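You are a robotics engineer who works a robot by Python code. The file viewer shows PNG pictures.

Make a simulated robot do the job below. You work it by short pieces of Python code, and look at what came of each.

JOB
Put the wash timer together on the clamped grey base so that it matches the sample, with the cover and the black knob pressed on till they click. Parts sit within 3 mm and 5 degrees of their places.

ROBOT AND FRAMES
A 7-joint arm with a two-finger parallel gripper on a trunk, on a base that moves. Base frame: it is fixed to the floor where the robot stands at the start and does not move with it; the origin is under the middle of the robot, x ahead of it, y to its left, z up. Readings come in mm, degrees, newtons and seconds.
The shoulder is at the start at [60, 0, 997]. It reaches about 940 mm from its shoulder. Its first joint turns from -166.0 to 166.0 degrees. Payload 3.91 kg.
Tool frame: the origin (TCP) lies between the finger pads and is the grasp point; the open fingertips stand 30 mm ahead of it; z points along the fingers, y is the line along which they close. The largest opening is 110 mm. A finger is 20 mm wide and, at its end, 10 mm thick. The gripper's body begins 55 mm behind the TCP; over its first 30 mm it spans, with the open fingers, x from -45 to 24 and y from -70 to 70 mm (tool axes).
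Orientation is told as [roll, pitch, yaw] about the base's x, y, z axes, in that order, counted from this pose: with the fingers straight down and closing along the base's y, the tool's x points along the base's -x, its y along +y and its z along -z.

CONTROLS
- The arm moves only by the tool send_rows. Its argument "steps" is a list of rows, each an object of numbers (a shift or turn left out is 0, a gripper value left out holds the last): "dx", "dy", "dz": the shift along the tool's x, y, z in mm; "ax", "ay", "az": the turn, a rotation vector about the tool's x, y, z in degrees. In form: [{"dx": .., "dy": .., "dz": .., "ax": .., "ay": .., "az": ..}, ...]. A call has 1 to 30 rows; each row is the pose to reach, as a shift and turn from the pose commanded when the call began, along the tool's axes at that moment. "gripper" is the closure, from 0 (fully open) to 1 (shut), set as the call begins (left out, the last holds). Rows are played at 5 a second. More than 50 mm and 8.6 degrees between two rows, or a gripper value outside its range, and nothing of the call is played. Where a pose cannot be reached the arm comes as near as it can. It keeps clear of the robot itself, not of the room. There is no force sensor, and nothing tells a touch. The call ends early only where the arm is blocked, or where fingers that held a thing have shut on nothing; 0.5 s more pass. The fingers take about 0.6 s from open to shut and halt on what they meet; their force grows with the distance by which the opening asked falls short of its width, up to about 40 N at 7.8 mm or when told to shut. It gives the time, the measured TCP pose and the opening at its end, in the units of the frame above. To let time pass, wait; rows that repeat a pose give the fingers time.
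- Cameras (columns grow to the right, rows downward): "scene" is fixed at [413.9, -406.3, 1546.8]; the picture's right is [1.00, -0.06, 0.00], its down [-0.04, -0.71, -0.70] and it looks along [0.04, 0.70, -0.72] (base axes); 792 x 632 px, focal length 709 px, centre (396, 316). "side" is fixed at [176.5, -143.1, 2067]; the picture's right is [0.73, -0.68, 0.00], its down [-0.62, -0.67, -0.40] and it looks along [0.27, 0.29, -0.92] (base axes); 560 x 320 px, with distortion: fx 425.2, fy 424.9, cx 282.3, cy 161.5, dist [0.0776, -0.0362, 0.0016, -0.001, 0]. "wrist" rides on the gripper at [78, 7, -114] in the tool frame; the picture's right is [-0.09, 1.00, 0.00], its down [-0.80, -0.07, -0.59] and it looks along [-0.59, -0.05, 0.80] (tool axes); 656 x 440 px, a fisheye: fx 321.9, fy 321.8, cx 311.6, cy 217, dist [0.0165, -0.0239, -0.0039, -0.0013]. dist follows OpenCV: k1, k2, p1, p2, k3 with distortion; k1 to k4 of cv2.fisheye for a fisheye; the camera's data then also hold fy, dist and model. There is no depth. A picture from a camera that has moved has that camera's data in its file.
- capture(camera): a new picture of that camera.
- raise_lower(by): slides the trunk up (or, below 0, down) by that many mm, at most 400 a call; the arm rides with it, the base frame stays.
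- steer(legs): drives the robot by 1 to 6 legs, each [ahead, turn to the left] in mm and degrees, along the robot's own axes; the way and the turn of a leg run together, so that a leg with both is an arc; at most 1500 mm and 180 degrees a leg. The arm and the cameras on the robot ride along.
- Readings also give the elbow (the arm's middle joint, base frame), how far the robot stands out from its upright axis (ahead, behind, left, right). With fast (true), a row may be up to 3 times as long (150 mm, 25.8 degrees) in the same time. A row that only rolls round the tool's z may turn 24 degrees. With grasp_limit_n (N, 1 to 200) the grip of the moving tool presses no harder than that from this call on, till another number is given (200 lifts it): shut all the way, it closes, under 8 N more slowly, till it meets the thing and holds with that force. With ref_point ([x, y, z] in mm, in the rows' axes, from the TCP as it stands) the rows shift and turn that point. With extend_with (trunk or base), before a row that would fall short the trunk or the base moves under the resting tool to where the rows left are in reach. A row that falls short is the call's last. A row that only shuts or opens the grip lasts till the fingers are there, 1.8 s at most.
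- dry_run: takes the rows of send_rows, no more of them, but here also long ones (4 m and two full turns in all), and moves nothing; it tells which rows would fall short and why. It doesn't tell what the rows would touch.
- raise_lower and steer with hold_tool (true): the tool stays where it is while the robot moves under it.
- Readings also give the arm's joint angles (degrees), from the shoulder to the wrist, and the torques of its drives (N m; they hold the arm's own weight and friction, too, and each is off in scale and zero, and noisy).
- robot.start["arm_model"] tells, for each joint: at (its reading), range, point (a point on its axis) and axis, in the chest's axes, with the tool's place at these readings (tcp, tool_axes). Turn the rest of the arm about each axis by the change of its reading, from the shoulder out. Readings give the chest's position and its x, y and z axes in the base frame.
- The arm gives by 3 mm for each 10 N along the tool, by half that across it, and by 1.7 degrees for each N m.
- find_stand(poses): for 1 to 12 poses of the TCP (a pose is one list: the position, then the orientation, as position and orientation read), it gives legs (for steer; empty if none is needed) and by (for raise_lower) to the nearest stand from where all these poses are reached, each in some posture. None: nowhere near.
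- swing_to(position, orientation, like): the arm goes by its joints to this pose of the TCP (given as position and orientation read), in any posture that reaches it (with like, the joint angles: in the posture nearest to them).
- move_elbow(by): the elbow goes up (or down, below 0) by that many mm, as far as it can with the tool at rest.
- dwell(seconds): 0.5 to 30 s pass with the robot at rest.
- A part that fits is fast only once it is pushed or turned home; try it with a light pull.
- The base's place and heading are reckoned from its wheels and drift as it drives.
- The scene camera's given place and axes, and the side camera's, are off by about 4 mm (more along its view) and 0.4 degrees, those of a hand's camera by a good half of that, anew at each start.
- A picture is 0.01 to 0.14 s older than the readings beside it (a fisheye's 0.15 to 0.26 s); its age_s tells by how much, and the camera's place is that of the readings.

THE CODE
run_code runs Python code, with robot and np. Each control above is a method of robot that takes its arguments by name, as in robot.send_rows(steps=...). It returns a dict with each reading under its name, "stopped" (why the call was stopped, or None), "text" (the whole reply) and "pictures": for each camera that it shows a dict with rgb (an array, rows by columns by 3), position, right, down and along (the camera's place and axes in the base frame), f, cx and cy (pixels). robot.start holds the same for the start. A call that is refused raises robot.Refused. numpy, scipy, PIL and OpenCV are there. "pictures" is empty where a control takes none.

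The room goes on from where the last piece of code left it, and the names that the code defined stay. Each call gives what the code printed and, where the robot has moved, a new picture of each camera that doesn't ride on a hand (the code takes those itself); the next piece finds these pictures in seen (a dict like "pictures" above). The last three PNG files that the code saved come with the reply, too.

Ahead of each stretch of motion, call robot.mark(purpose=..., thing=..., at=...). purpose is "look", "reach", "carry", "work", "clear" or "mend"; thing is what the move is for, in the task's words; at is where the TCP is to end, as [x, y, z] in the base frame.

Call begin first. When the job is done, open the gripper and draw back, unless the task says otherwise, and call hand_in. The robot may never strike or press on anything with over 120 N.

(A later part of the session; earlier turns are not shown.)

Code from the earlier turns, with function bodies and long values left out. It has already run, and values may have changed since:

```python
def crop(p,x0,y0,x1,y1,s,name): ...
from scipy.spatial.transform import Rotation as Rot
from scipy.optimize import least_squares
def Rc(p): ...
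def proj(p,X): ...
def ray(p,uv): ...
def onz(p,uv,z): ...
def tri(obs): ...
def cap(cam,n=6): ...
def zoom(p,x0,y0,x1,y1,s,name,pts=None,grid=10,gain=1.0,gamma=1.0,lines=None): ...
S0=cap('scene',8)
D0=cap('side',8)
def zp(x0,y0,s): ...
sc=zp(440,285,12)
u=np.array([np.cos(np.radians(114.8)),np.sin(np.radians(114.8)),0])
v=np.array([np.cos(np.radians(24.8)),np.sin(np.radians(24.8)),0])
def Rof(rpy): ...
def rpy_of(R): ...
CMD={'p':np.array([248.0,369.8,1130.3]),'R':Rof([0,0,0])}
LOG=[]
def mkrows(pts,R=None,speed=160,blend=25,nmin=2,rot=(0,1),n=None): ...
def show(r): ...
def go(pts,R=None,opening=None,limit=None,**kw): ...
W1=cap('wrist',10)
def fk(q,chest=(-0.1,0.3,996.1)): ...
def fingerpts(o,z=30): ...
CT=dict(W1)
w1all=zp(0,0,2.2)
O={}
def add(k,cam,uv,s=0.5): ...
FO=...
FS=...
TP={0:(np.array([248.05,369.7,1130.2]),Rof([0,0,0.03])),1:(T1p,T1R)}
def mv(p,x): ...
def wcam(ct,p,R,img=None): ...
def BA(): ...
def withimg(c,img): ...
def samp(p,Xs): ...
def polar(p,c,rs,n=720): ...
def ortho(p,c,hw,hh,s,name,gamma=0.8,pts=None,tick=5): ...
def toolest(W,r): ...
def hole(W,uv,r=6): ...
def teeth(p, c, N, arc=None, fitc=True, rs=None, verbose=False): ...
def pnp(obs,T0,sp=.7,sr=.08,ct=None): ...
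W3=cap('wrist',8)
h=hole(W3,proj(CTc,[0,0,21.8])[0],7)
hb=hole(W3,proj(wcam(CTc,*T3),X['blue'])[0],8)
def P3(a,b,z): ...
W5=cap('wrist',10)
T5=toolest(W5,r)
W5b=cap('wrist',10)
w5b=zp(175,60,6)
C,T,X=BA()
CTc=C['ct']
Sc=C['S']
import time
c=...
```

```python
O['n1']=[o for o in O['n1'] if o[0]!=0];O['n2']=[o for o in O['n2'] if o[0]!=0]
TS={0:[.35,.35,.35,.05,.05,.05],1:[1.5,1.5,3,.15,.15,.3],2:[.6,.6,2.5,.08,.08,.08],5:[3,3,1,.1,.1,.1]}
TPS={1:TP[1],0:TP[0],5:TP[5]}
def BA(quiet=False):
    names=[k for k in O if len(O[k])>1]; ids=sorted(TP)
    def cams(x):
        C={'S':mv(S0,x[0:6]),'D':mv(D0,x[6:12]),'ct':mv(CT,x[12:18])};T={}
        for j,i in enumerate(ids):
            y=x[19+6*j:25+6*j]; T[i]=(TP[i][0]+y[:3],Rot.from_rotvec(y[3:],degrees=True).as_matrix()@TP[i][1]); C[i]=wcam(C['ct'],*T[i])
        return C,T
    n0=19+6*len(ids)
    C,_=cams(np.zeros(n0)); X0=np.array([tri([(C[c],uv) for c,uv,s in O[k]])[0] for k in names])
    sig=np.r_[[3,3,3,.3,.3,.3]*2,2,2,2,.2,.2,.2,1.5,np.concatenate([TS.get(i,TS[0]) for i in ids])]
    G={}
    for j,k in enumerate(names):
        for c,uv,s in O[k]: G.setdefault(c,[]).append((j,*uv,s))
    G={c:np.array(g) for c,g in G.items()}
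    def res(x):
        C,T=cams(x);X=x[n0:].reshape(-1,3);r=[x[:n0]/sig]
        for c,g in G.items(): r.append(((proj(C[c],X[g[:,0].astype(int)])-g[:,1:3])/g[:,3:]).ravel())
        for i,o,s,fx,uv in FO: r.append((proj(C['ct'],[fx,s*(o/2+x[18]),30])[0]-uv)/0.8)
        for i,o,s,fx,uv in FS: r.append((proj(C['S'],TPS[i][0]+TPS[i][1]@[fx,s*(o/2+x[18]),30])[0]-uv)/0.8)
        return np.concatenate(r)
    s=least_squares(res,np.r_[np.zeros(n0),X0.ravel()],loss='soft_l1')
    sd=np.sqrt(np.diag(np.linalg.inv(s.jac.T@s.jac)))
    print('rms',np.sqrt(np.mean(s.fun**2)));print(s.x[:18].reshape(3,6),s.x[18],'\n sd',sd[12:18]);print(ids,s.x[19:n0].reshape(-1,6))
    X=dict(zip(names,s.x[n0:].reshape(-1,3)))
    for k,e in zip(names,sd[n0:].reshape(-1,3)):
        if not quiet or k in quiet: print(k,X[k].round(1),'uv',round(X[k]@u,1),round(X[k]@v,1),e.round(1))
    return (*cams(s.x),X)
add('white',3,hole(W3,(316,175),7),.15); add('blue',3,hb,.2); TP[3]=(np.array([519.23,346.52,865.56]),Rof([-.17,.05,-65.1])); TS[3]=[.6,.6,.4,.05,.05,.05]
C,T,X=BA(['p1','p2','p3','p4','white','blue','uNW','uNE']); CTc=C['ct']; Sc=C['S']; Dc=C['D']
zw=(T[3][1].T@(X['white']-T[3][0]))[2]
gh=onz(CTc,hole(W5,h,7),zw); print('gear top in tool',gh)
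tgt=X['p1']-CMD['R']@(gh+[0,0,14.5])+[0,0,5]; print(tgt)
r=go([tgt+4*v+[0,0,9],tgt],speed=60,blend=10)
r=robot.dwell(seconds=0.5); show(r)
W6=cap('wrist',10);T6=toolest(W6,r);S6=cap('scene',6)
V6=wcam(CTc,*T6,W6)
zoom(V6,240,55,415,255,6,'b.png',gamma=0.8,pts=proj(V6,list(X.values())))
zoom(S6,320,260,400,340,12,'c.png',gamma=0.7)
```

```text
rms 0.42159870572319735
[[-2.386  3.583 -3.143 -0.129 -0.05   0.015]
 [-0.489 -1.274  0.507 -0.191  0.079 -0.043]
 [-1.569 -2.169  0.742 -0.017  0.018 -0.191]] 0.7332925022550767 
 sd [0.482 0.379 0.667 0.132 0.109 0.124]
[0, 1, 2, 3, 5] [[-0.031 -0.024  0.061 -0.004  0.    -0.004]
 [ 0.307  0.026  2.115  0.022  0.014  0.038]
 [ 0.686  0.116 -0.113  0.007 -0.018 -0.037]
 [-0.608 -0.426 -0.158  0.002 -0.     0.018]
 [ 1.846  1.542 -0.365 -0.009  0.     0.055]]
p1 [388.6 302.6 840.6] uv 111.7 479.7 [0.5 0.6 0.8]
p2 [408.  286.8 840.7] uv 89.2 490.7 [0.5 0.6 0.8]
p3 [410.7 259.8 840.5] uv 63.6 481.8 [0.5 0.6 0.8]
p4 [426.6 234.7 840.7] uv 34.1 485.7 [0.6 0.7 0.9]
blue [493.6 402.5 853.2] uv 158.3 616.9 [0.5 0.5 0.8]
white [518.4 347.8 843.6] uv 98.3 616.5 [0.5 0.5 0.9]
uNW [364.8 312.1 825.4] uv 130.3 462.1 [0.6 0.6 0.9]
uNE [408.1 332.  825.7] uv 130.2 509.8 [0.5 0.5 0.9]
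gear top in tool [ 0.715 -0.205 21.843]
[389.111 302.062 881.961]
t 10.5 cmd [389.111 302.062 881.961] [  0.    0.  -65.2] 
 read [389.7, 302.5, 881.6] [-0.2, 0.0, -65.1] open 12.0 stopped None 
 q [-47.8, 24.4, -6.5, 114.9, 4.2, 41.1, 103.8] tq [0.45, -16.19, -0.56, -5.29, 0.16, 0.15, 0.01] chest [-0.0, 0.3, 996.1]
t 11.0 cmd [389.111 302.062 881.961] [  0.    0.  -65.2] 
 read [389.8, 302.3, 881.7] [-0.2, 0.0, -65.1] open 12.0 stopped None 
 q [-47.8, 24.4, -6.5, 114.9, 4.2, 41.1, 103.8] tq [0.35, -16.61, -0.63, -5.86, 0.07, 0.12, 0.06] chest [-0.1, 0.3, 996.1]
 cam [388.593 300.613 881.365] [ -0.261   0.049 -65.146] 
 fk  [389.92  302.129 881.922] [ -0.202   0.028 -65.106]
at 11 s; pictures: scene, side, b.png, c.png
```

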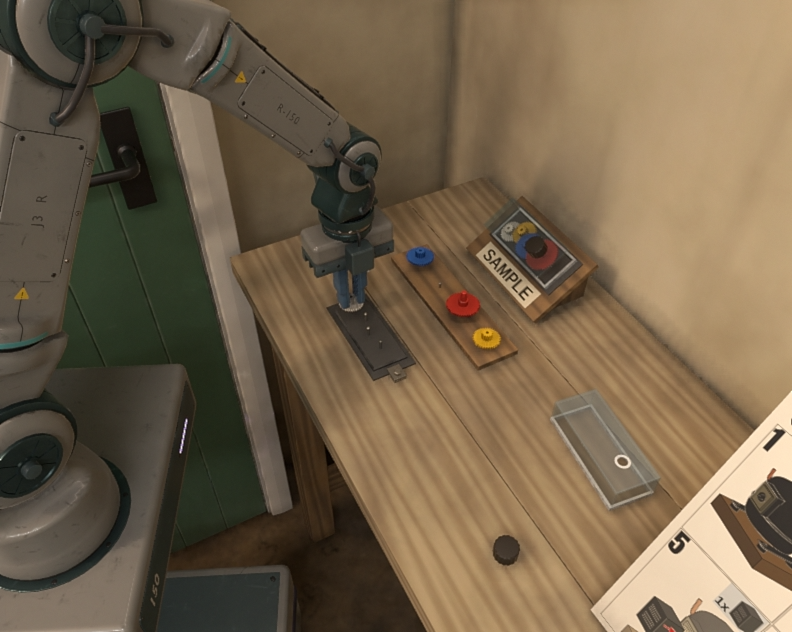

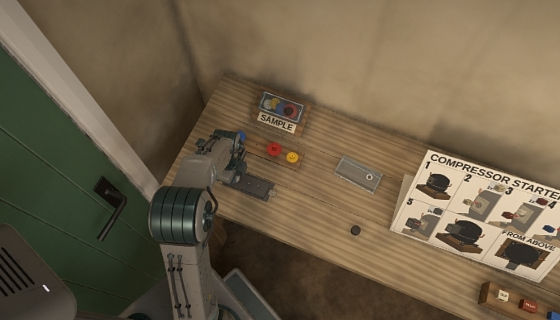

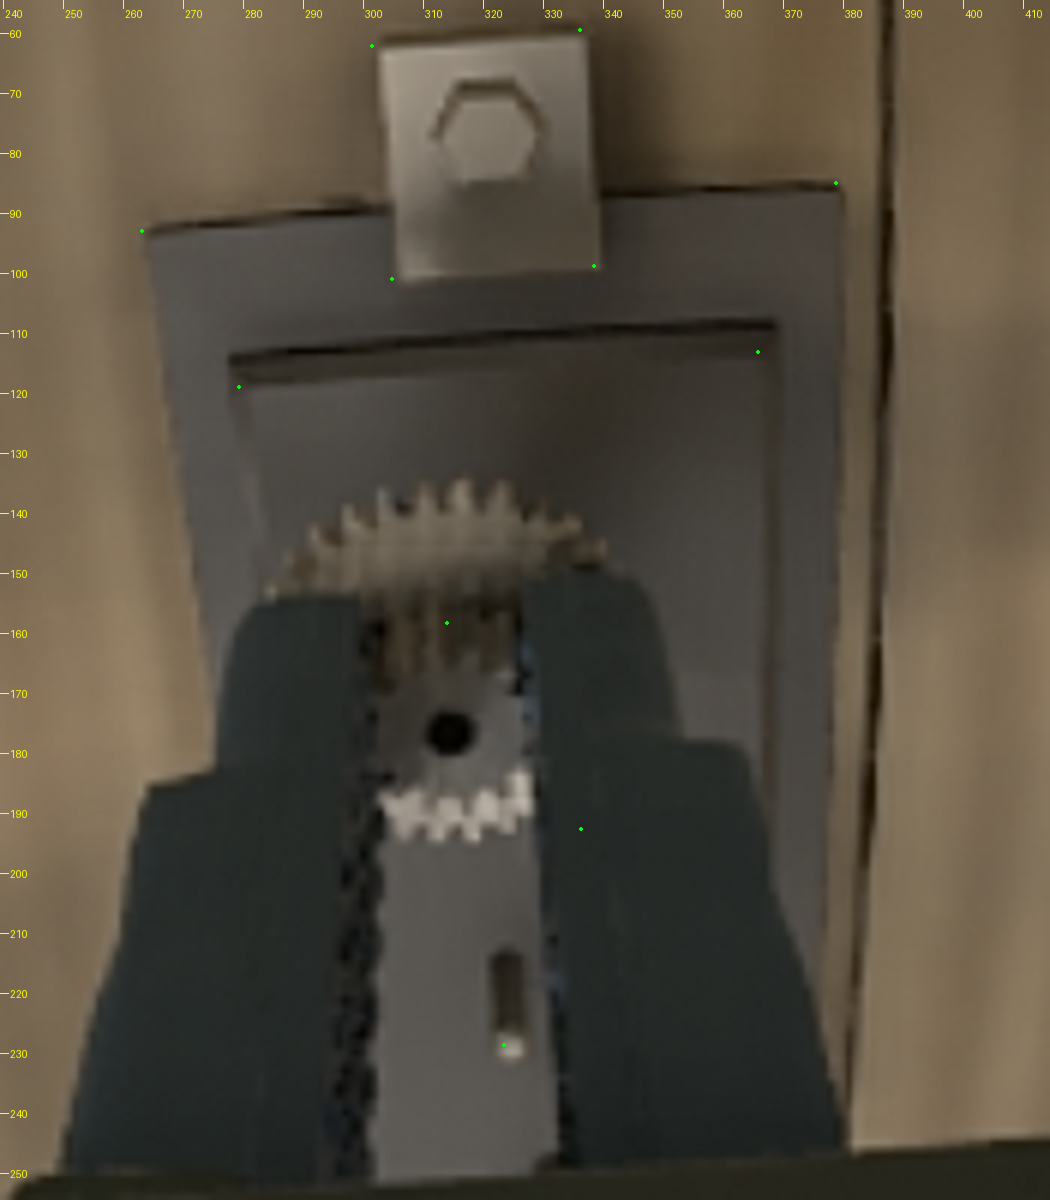

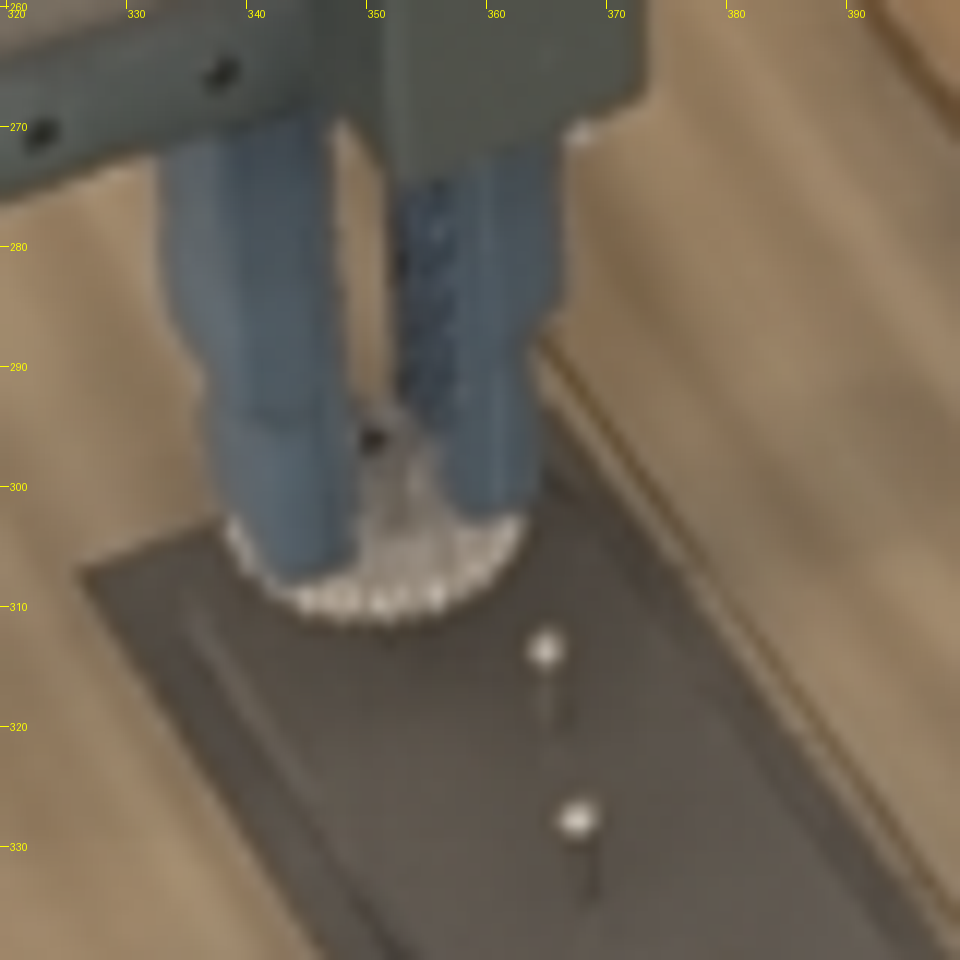

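```python
w6b=zp(240,55,6)
for k,xy in dict(p3=(510,1049),bNW=(144,236),bNE=(843,189),n1=(378,49),n2=(586,35),n3=(602,267),n4=(399,282)).items(): add(k,6,w6b(*xy),.3)
add('blue',6,hole(W6,proj(V6,X['blue'])[0],5),.25); TP[6]=T6
add('g6',6,hole(W6,h,7),.15); add('g6','S',zp(320,260,12)(372,438),.25)
C,T,X=BA(['p1','p2','p3','p4','g6']); CTc=C['ct']; Sc=C['S']; Dc=C['D']
print(T[6][0],'gear top in tool',T[6][1].T@(X['g6']-T[6][0]), (T[3][1].T@(X['white']-T[3][0])),'pin in tool',T[6][1].T@(X['p1']-T[6][0]))
V6=withimg(C[6],W6)
ring=lambda c,R,n=48:np.array(c)+R*np.c_[np.cos(np.arange(n)*2*np.pi/n),np.sin(np.arange(n)*2*np.pi/n),np.zeros(n)]
zoom(V6,270,120,360,210,11,'a.png',gamma=0.7,pts=proj(V6,np.r_[ring(X['g6']-[0,0,10.2],17),ring(X['g6'],2.2,12)]))
```

```text
rms 0.44237390867686566
[[-2.593  3.705 -3.06  -0.135 -0.103  0.031]
 [-0.407 -1.205  0.406 -0.196  0.062 -0.031]
 [-1.527 -2.132  0.918  0.028 -0.024 -0.235]] 0.7053404684903603 
 sd [0.453 0.342 0.603 0.111 0.099 0.12 ]
[0, 1, 2, 3, 5, 6] [[ 0.011 -0.027  0.076 -0.004 -0.005 -0.004]
 [ 0.543 -0.019  2.014  0.019  0.014  0.019]
 [ 0.903  0.014 -0.11   0.009 -0.022 -0.05 ]
 [-0.386 -0.534 -0.135  0.002 -0.     0.016]
 [ 2.22   1.473 -0.283 -0.009  0.009  0.035]
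 [-0.162  0.05  -0.044 -0.     0.004  0.013]]
p1 [389.  302.5 840.7] uv 111.5 480.0 [0.4 0.5 0.7]
p2 [408.4 286.7 840.8] uv 89.0 491.0 [0.4 0.5 0.7]
p3 [411.2 259.8 840.8] uv 63.4 482.2 [0.4 0.5 0.7]
p4 [426.9 234.6 840.8] uv 33.9 486.0 [0.5 0.6 0.8]
g6 [388.6 302.4 860. ] uv 111.6 479.6 [0.4 0.4 0.7]
[389.276 301.73  881.618] gear top in tool [ 0.933 -0.24  21.605] [ 1.74   0.632 21.68 ] pin in tool [ 0.813  0.234 40.872]
at 11 s; pictures: a.png
```

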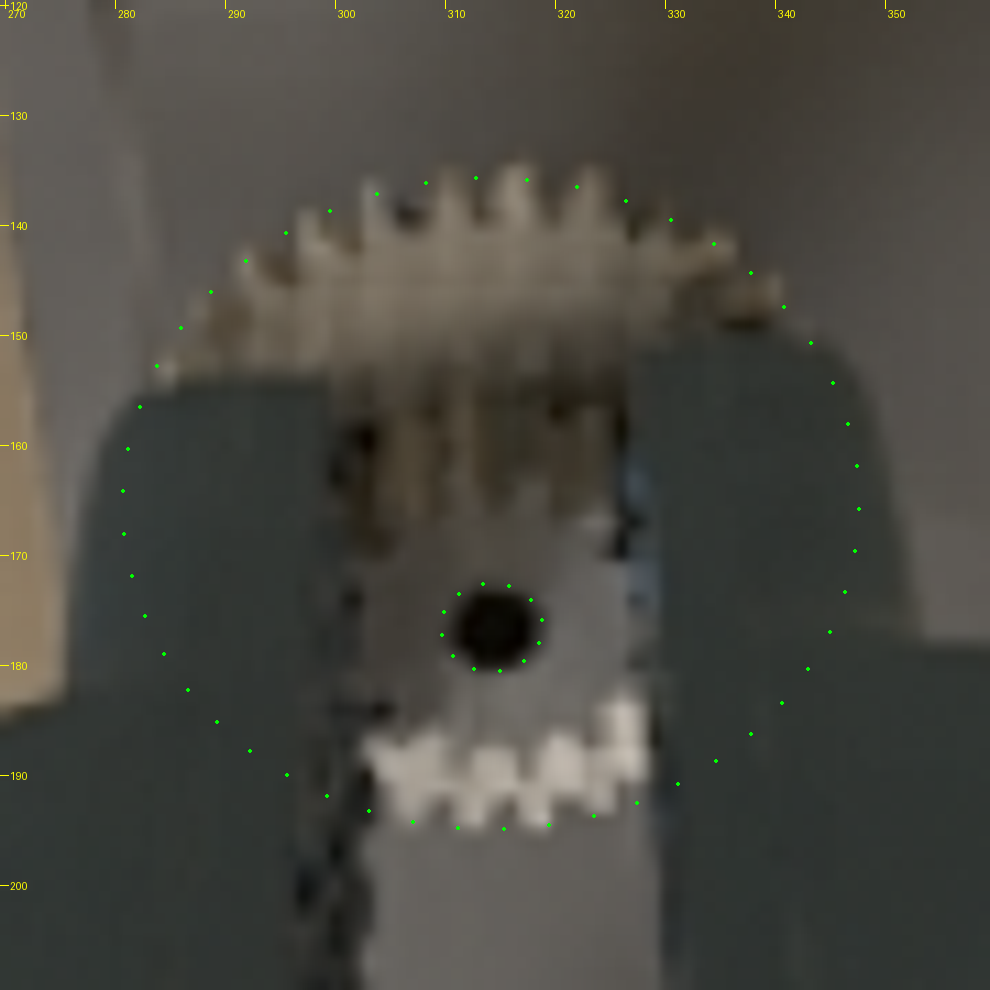

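```python
def check(name='a.png',zt=21.6,sbox=(320,270,410,360),hr=7):
    global Wl,Sl,Tl,Vl
    Wl=cap('wrist',8);Tl=toolest(Wl,r);Sl=cap('scene',5); Vl=wcam(CTc,*Tl,Wl)
    print(' T',Tl[0],'hole in tool',onz(CTc,hole(Wl,h,hr),zt))
    zoom(Vl,240,55,415,255,5,'a.png',gamma=0.7); zoom(Sl,*sbox,10,'b.png',gamma=0.7)
r=go([CMD['p']+[0.3,0.1,-3],CMD['p']+[0.3,0.1,-11]],speed=18,blend=2)
check()
```

```text
t 12.1 cmd [389.411 302.162 870.961] [  0.    0.  -65.2] 
 read [390.7, 302.1, 871.2] [-0.2, 0.0, -65.1] open 12.0 stopped None 
 q [-47.7, 25.6, -6.4, 115.2, 4.4, 39.6, 103.6] tq [0.42, -16.69, -0.34, -5.12, 0.16, 0.06, 0.05] chest [-0.0, 0.3, 996.1]
 cam [390.077 301.18  871.406] [ -0.279   0.021 -65.075] 
 fk  [390.519 302.377 871.212] [ -0.184  -0.005 -65.084]
 T [390.432 301.886 871.273] hole in tool [ 0.953 -0.277 21.6  ]
at 12 s; pictures: scene, side, a.png, b.png
```

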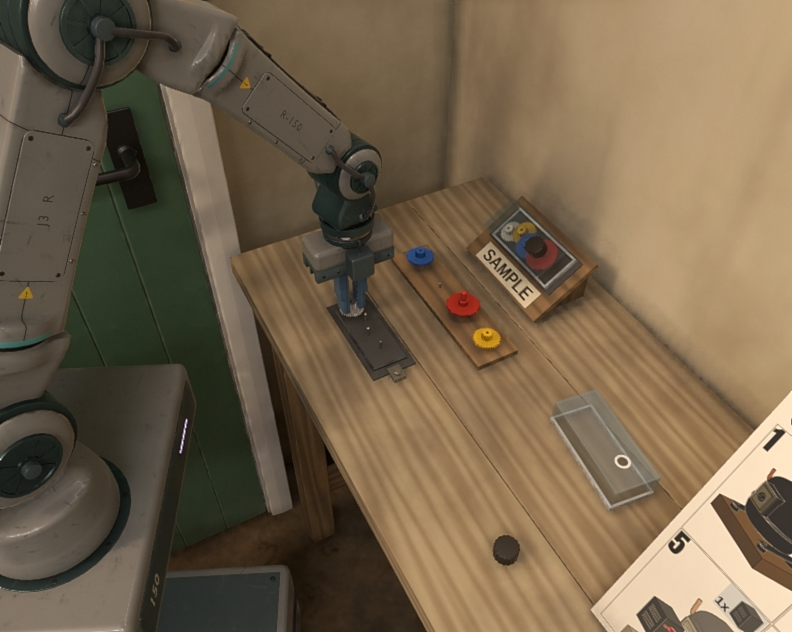

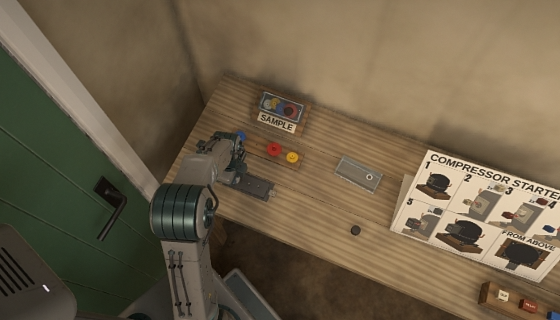

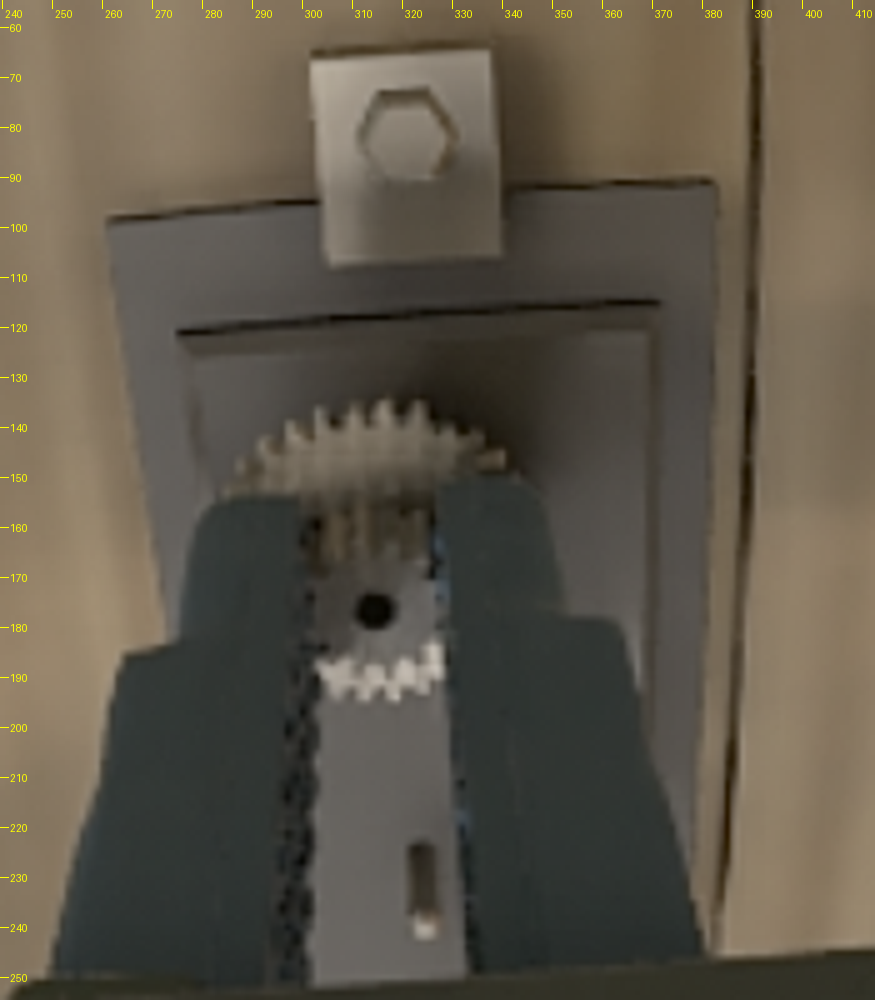

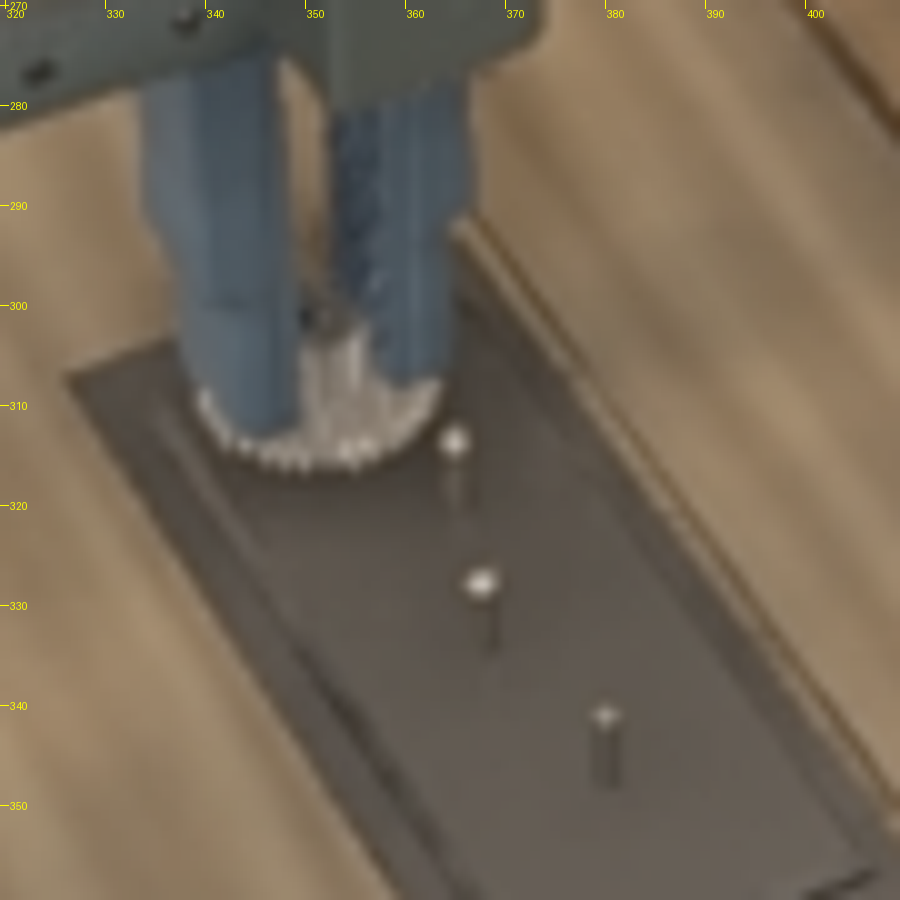

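```python
r=go([CMD['p']+[-0.3,0,-11]],speed=25)
check()
```

```text
t 13.0 cmd [389.111 302.162 859.961] [  0.    0.  -65.2] 
 read [390.4, 302.9, 864.2] [-0.1, 0.1, -65.1] open 12.0 stopped None 
 q [-47.6, 26.5, -6.2, 115.5, 4.7, 38.3, 103.4] tq [0.72, -13.77, -0.34, -2.83, -0.05, 0.43, 0.08] chest [-0.5, 0.1, 996.3]
 cam [390.5   300.635 863.505] [ -0.107   0.153 -65.134] 
 fk  [389.582 303.054 863.034] [ -0.114   0.127 -65.055]
 T [390.161 302.196 863.58 ] hole in tool [ 2.139 -2.294 21.6  ]
at 13 s; pictures: scene, side, a.png, b.png
```

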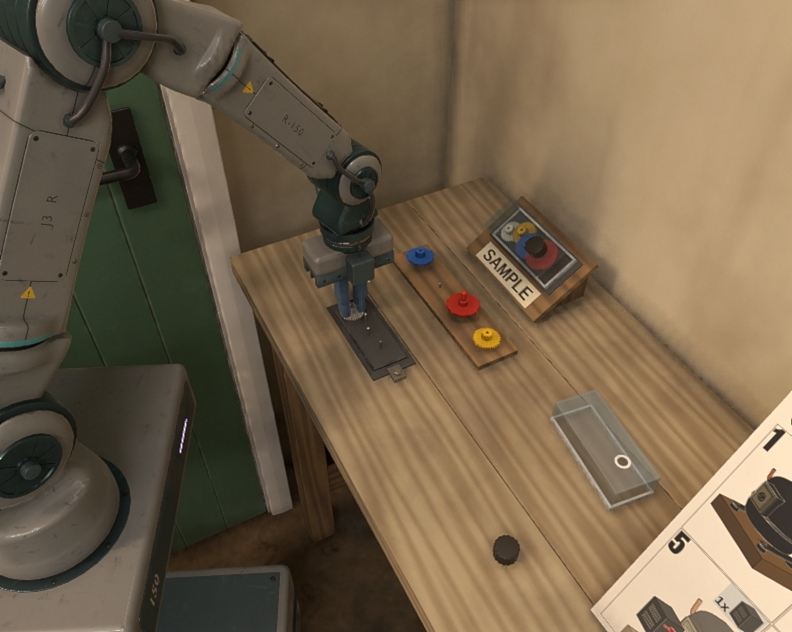

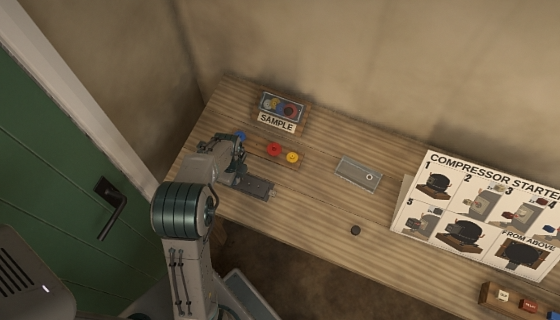

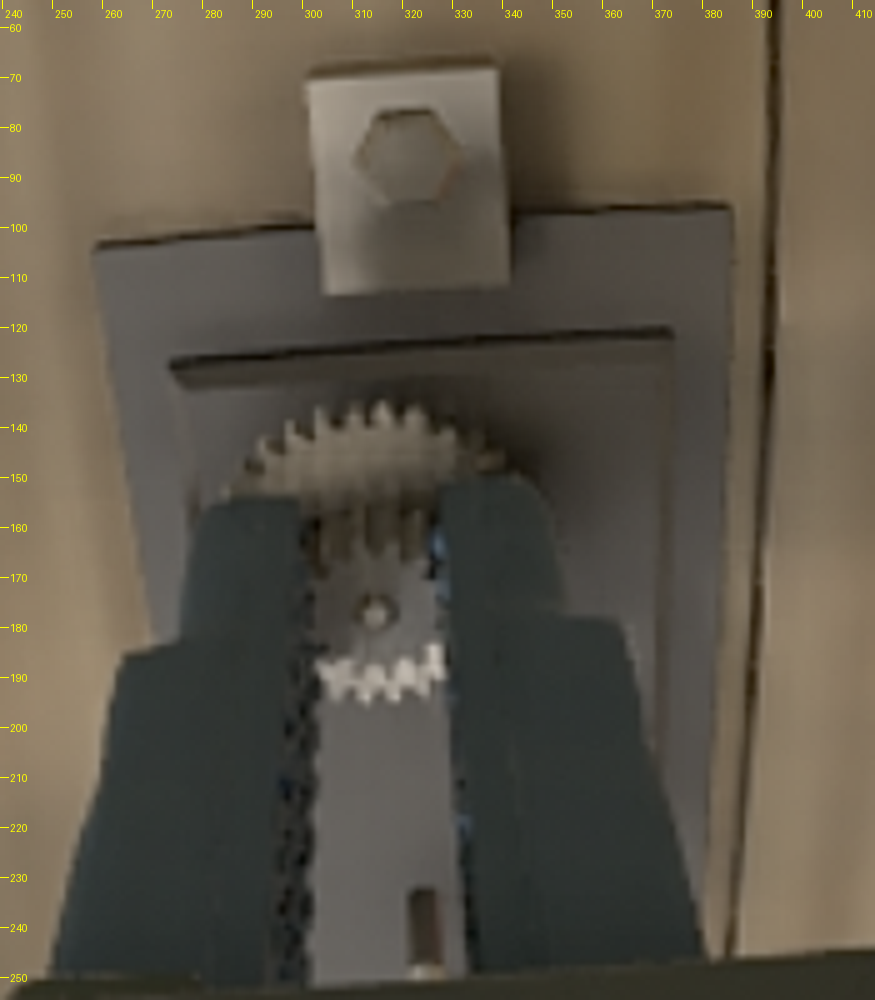

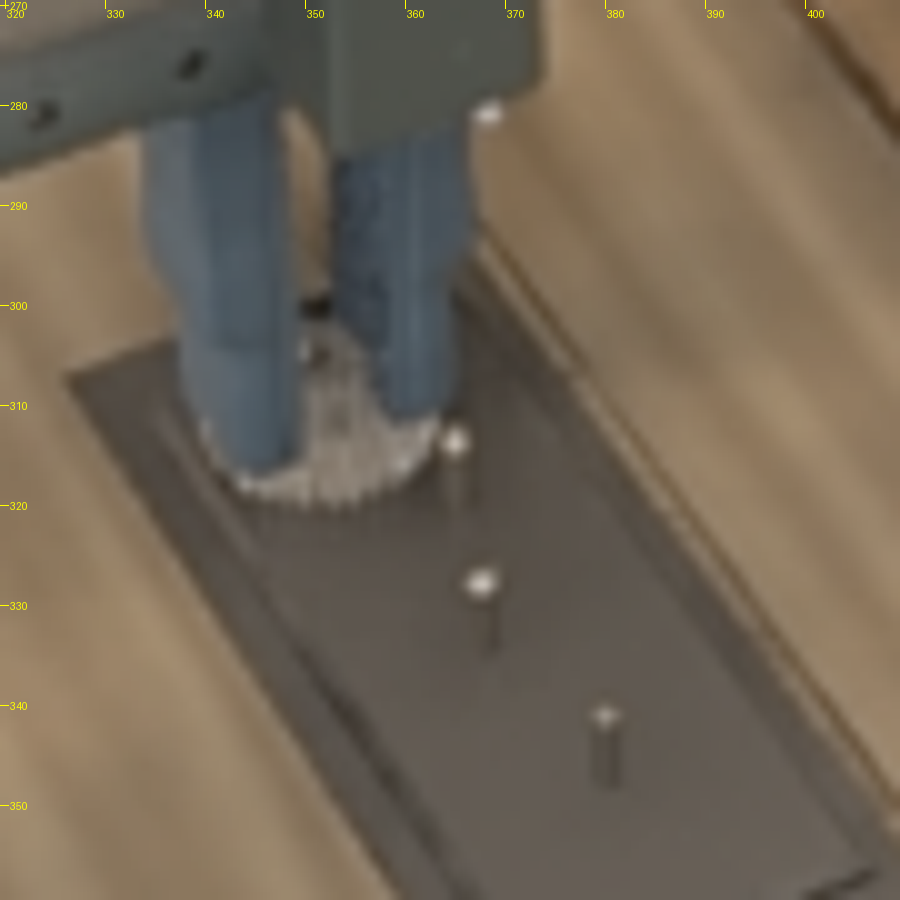

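```python
Yg=onz(Sc,sc(568,569),848.5); print(Yg,Yg@u,Yg@v, X['white']@v,X['blue']@v,X['red']@v)
robot.mark(purpose='clear',thing='white gear',at=[389.6,302.2,895])
r=go([CMD['p']+[0.5,0,3.2]],opening=25,n=1)
robot.mark(purpose='reach',thing='yellow gear',at=[float(Yg[0]),float(Yg[1]),870.3])
r=go([np.r_[CMD['p'][:2],905],np.r_[Yg[:2],912],np.r_[Yg[:2],884]],blend=22,speed=150)
r=robot.dwell(seconds=0.5); show(r)
W7=cap('wrist',10);T7=toolest(W7,r);S7=cap('scene',5);V7=wcam(CTc,*T7,W7)
zoom(V7,0,0,656,300,2.2,'a.png',grid=50,gamma=0.8,pts=proj(V7,list(X.values())))
zoom(V7,240,0,380,220,5,'b.png',gamma=0.8)
zoom(S7,320,282,425,388,9,'c.png',gamma=0.8)
```

```text
[570.217 235.618 848.5  ] -25.28966810674273 616.460807109835 616.6838854815737 617.0005656524088 616.2994607242797
t 13.6 cmd [389.611 302.162 863.161] [  0.    0.  -65.2] 
 read [389.5, 301.3, 865.0] [-0.1, 0.1, -65.1] open 25.0 stopped None 
 q [-47.5, 26.2, -6.2, 115.7, 4.7, 38.4, 103.3] tq [0.48, -16.52, -0.81, -5.77, 0.0, 0.15, 0.11] chest [-0.0, 0.4, 996.0]
t 16.2 cmd [570.217 235.618 884.   ] [  0.    0.  -65.2] 
 read [571.6, 237.6, 885.5] [-0.2, 0.1, -65.1] open 25.0 stopped None 
 q [-30.5, 38.2, -8.3, 89.4, 6.6, 53.1, 85.1] tq [0.2, -21.79, -1.28, -6.28, 0.12, 0.1, 0.07] chest [0.1, 0.4, 996.1]
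t 16.7 cmd [570.217 235.618 884.   ] [  0.    0.  -65.2] 
 read [571.4, 237.7, 885.8] [-0.1, 0.1, -65.1] open 25.0 stopped None 
 q [-30.5, 38.1, -8.3, 89.5, 6.5, 53.0, 85.1] tq [0.3, -21.49, -1.35, -6.25, 0.06, 0.1, 0.07] chest [-0.0, 0.3, 996.1]
 cam [572.071 236.771 886.104] [ -0.152   0.084 -65.139] 
 fk  [571.462 236.929 885.775] [ -0.131   0.087 -65.088]
at 17 s; pictures: scene, side, a.png, b.png, c.png
```

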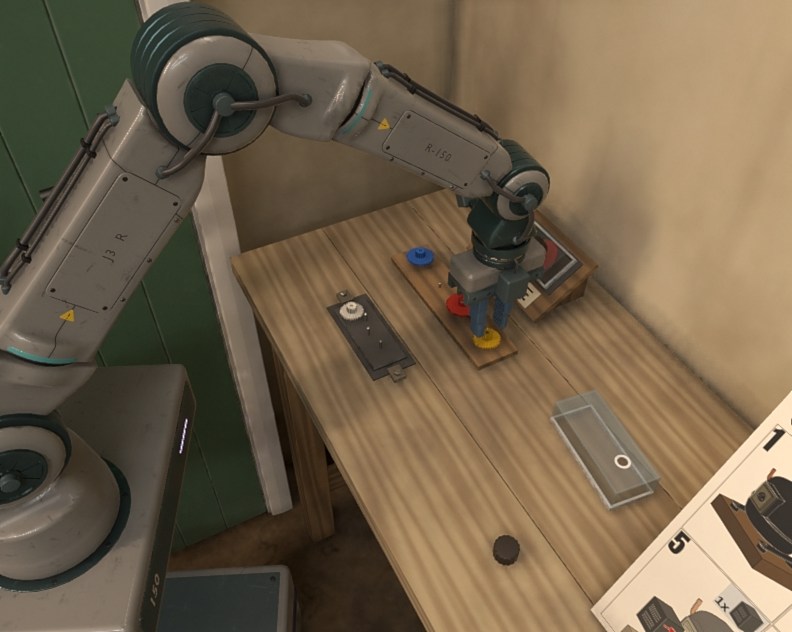

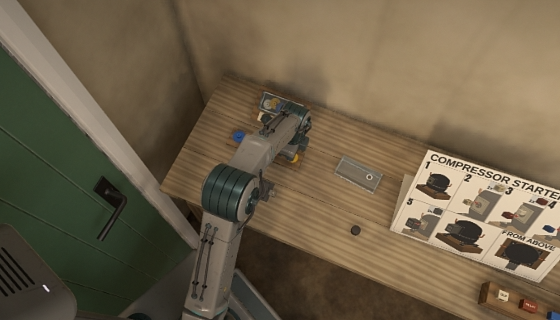

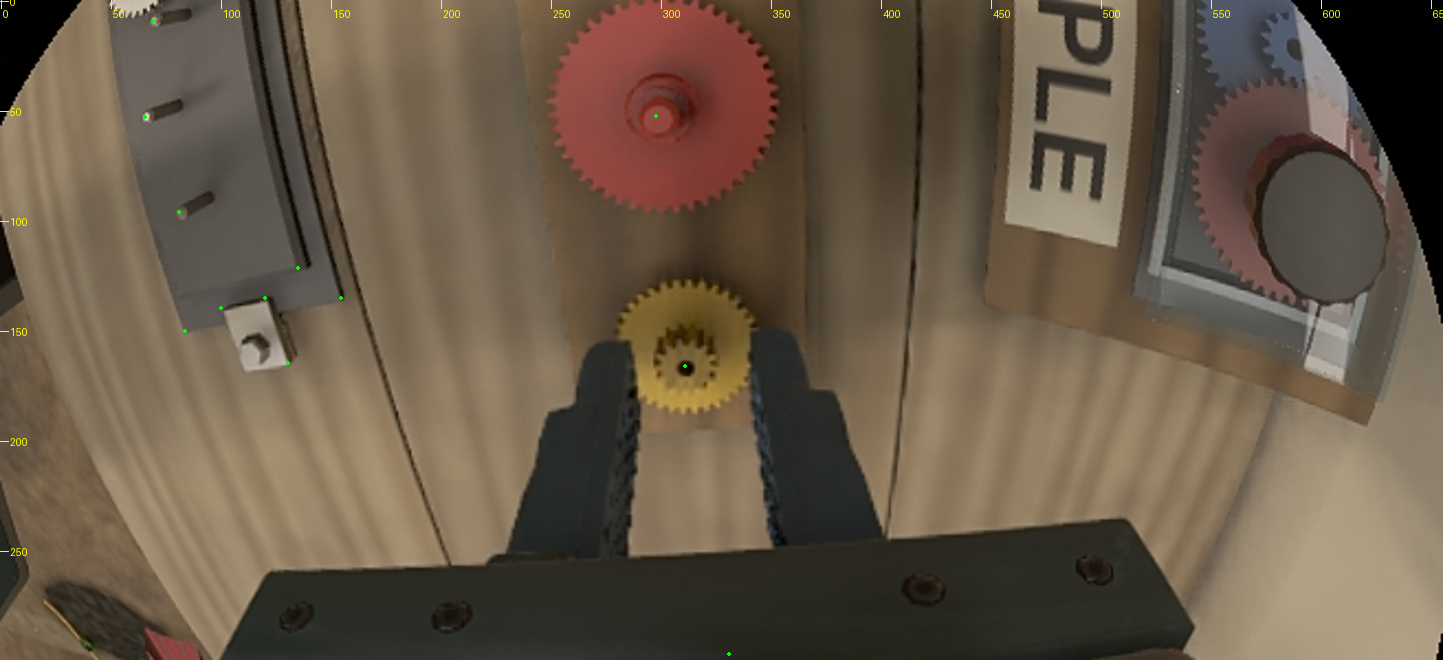

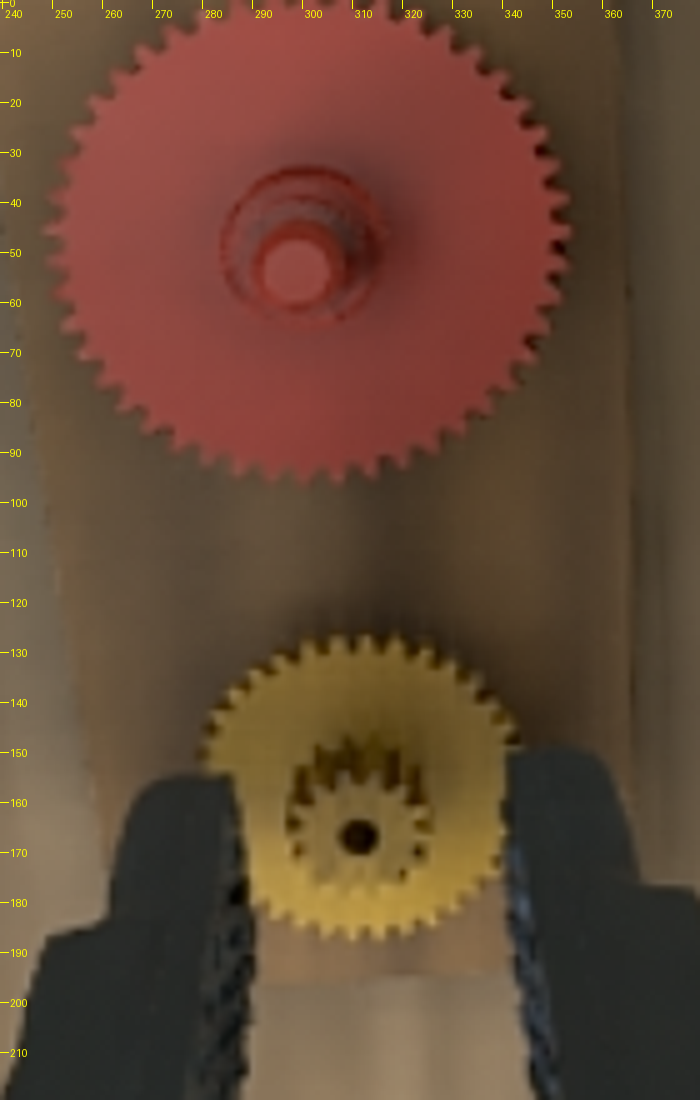

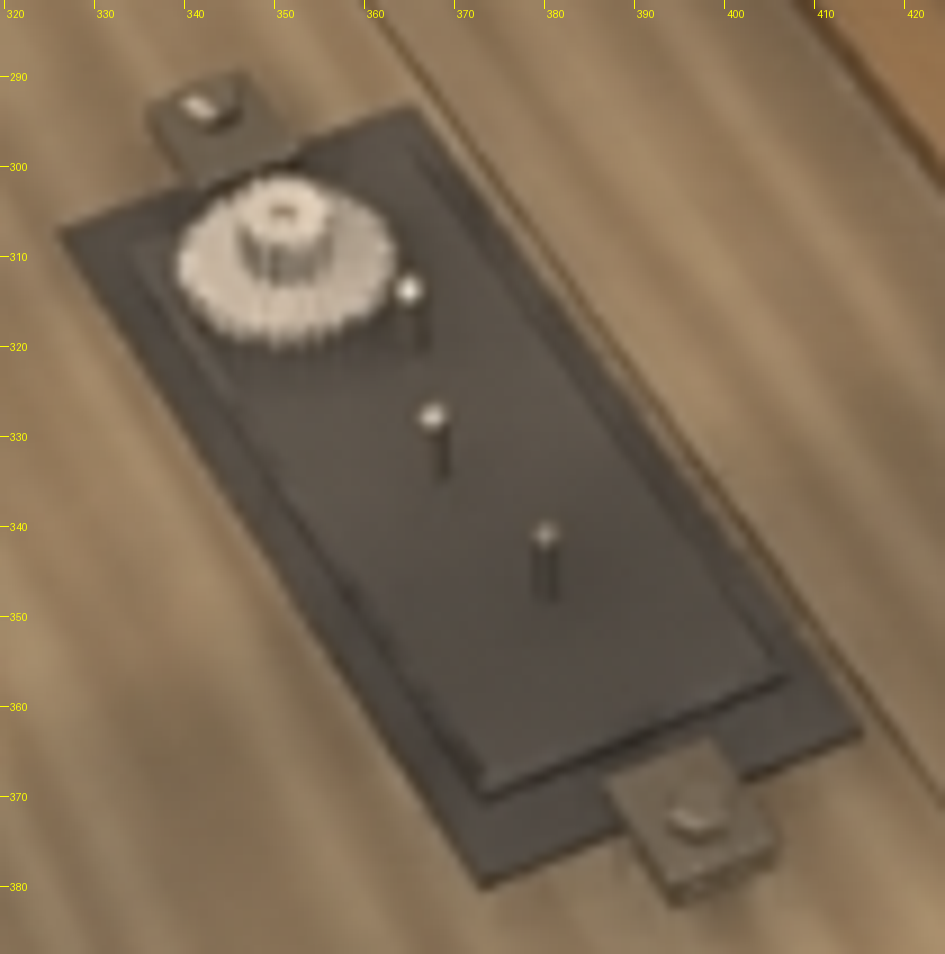

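```python
hy=hole(W7,(311,166.5),6); add('yellow',7,hy,.15); TP[7]=T7
add('red',7,zp(240,0,5)(293,271),.3)
for k,xy in dict(p3=(146,117),p4=(181,213),p2=(156,21)).items(): add(k,7,w1all(*xy),.6)
O['yellow'][0]=('S',hole(S0,O['yellow'][0][1],3),.25)
C,T,X=BA(['p1','p2','p3','p4','yellow','red','white','blue']); CTc=C['ct']; Sc=C['S']; Dc=C['D']; V7=withimg(C[7],W7)
print(T[7][0],T[7][1].T@(X['yellow']-T[7][0]))
print('yellow teeth',teeth(V7,X['yellow']-[0,0,10.2],36,arc=[(50,180),(260,330)]),teeth(V7,X['yellow'],14,arc=[(30,200)],fitc=False))
print('red teeth',teeth(V7,np.r_[X['red'][:2],848],45,arc=[(140,450)]),teeth(withimg(C[1],W1),np.r_[X['red'][:2],848],45))
zoom(V7,40,0,180,180,6,'c.png',gamma=0.8)
err=T[7][0]-CMD['p']; print('err',err)
tg=X['yellow']+[0,0,21.8]-0.35*err
r=go([tg],speed=25)
W8=cap('wrist',8);T8=toolest(W8,r); zt=T8[0][2]-X['yellow'][2]; d=onz(CTc,hole(W8,proj(CTc,[0,0,zt])[0],7),zt); print('hole in tool',d)
zoom(W8,250,110,380,220,8,'a.png',gamma=0.8)
```

```text
rms 0.44187129812857395
[[-2.244  2.963 -2.586 -0.135 -0.106  0.052]
 [-0.445 -1.356  0.717 -0.205  0.051 -0.019]
 [-1.481 -2.122  0.822  0.042 -0.02  -0.252]] 0.7301203902265055 
 sd [0.433 0.331 0.559 0.108 0.093 0.099]
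[0, 1, 2, 3, 5, 6, 7] [[ 0.016 -0.029  0.088 -0.005 -0.006 -0.004]
 [ 0.748  0.024  2.012  0.021 -0.005  0.02 ]
 [ 1.117  0.05  -0.207  0.008 -0.029 -0.052]
 [-0.177 -0.488 -0.195  0.003 -0.     0.015]
 [ 2.366  1.461 -0.334 -0.008  0.01   0.033]
 [-0.079  0.012 -0.062 -0.001  0.003  0.011]
 [-0.206  0.038  0.045  0.001  0.007  0.004]]
p1 [389.1 302.4 840.6] uv 111.3 480.1 [0.4 0.4 0.7]
p2 [408.6 286.6 840.5] uv 88.8 491.1 [0.4 0.4 0.7]
p3 [411.3 259.8 840.8] uv 63.3 482.3 [0.3 0.4 0.7]
p4 [427.1 234.4 840.6] uv 33.6 486.0 [0.4 0.5 0.8]
blue [494.  402.4 853.1] uv 158.1 617.2 [0.4 0.4 0.7]
white [518.8 347.8 843.6] uv 98.1 616.9 [0.4 0.4 0.8]
red [544.4 291.1 870.9] uv 35.9 616.3 [0.4 0.4 1. ]
yellow [570.4 234.8 848.9] uv -26.1 616.3 [0.4 0.4 0.8]
[571.438 237.171 885.938] [-1.754 -1.819 37.002]
yellow teeth (array([570.436, 234.611, 838.737]), np.float64(7.666997068808875), np.float64(0.08201942342735348)) (array([570.422, 234.834, 848.937]), np.float64(19.87751929997423), np.float64(0.157809848172955))
red teeth (array([543.784, 290.953, 848.   ]), np.float64(3.527176024716299), np.float64(0.7435536594440061)) (array([544.348, 291.506, 848.   ]), np.float64(4.675246961223859), np.float64(0.6196627590332645))
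err [1.221 1.553 1.938]
t 17.7 cmd [569.995 234.29  870.059] [  0.    0.  -65.2] 
 read [571.3, 234.0, 869.6] [-0.2, 0.1, -65.1] open 25.0 stopped None 
 q [-30.2, 39.2, -8.2, 90.5, 6.8, 50.9, 84.6] tq [0.48, -21.9, -1.14, -6.21, 0.1, 0.05, 0.01] chest [-0.0, 0.3, 996.1]
 cam [570.925 233.934 870.06 ] [ -0.162   0.265 -65.042] 
 fk  [571.066 234.055 869.773] [ -0.114   0.111 -65.088]
hole in tool [ 1.197 -0.465 20.874]
at 18 s; pictures: scene, side, c.png, a.png
```

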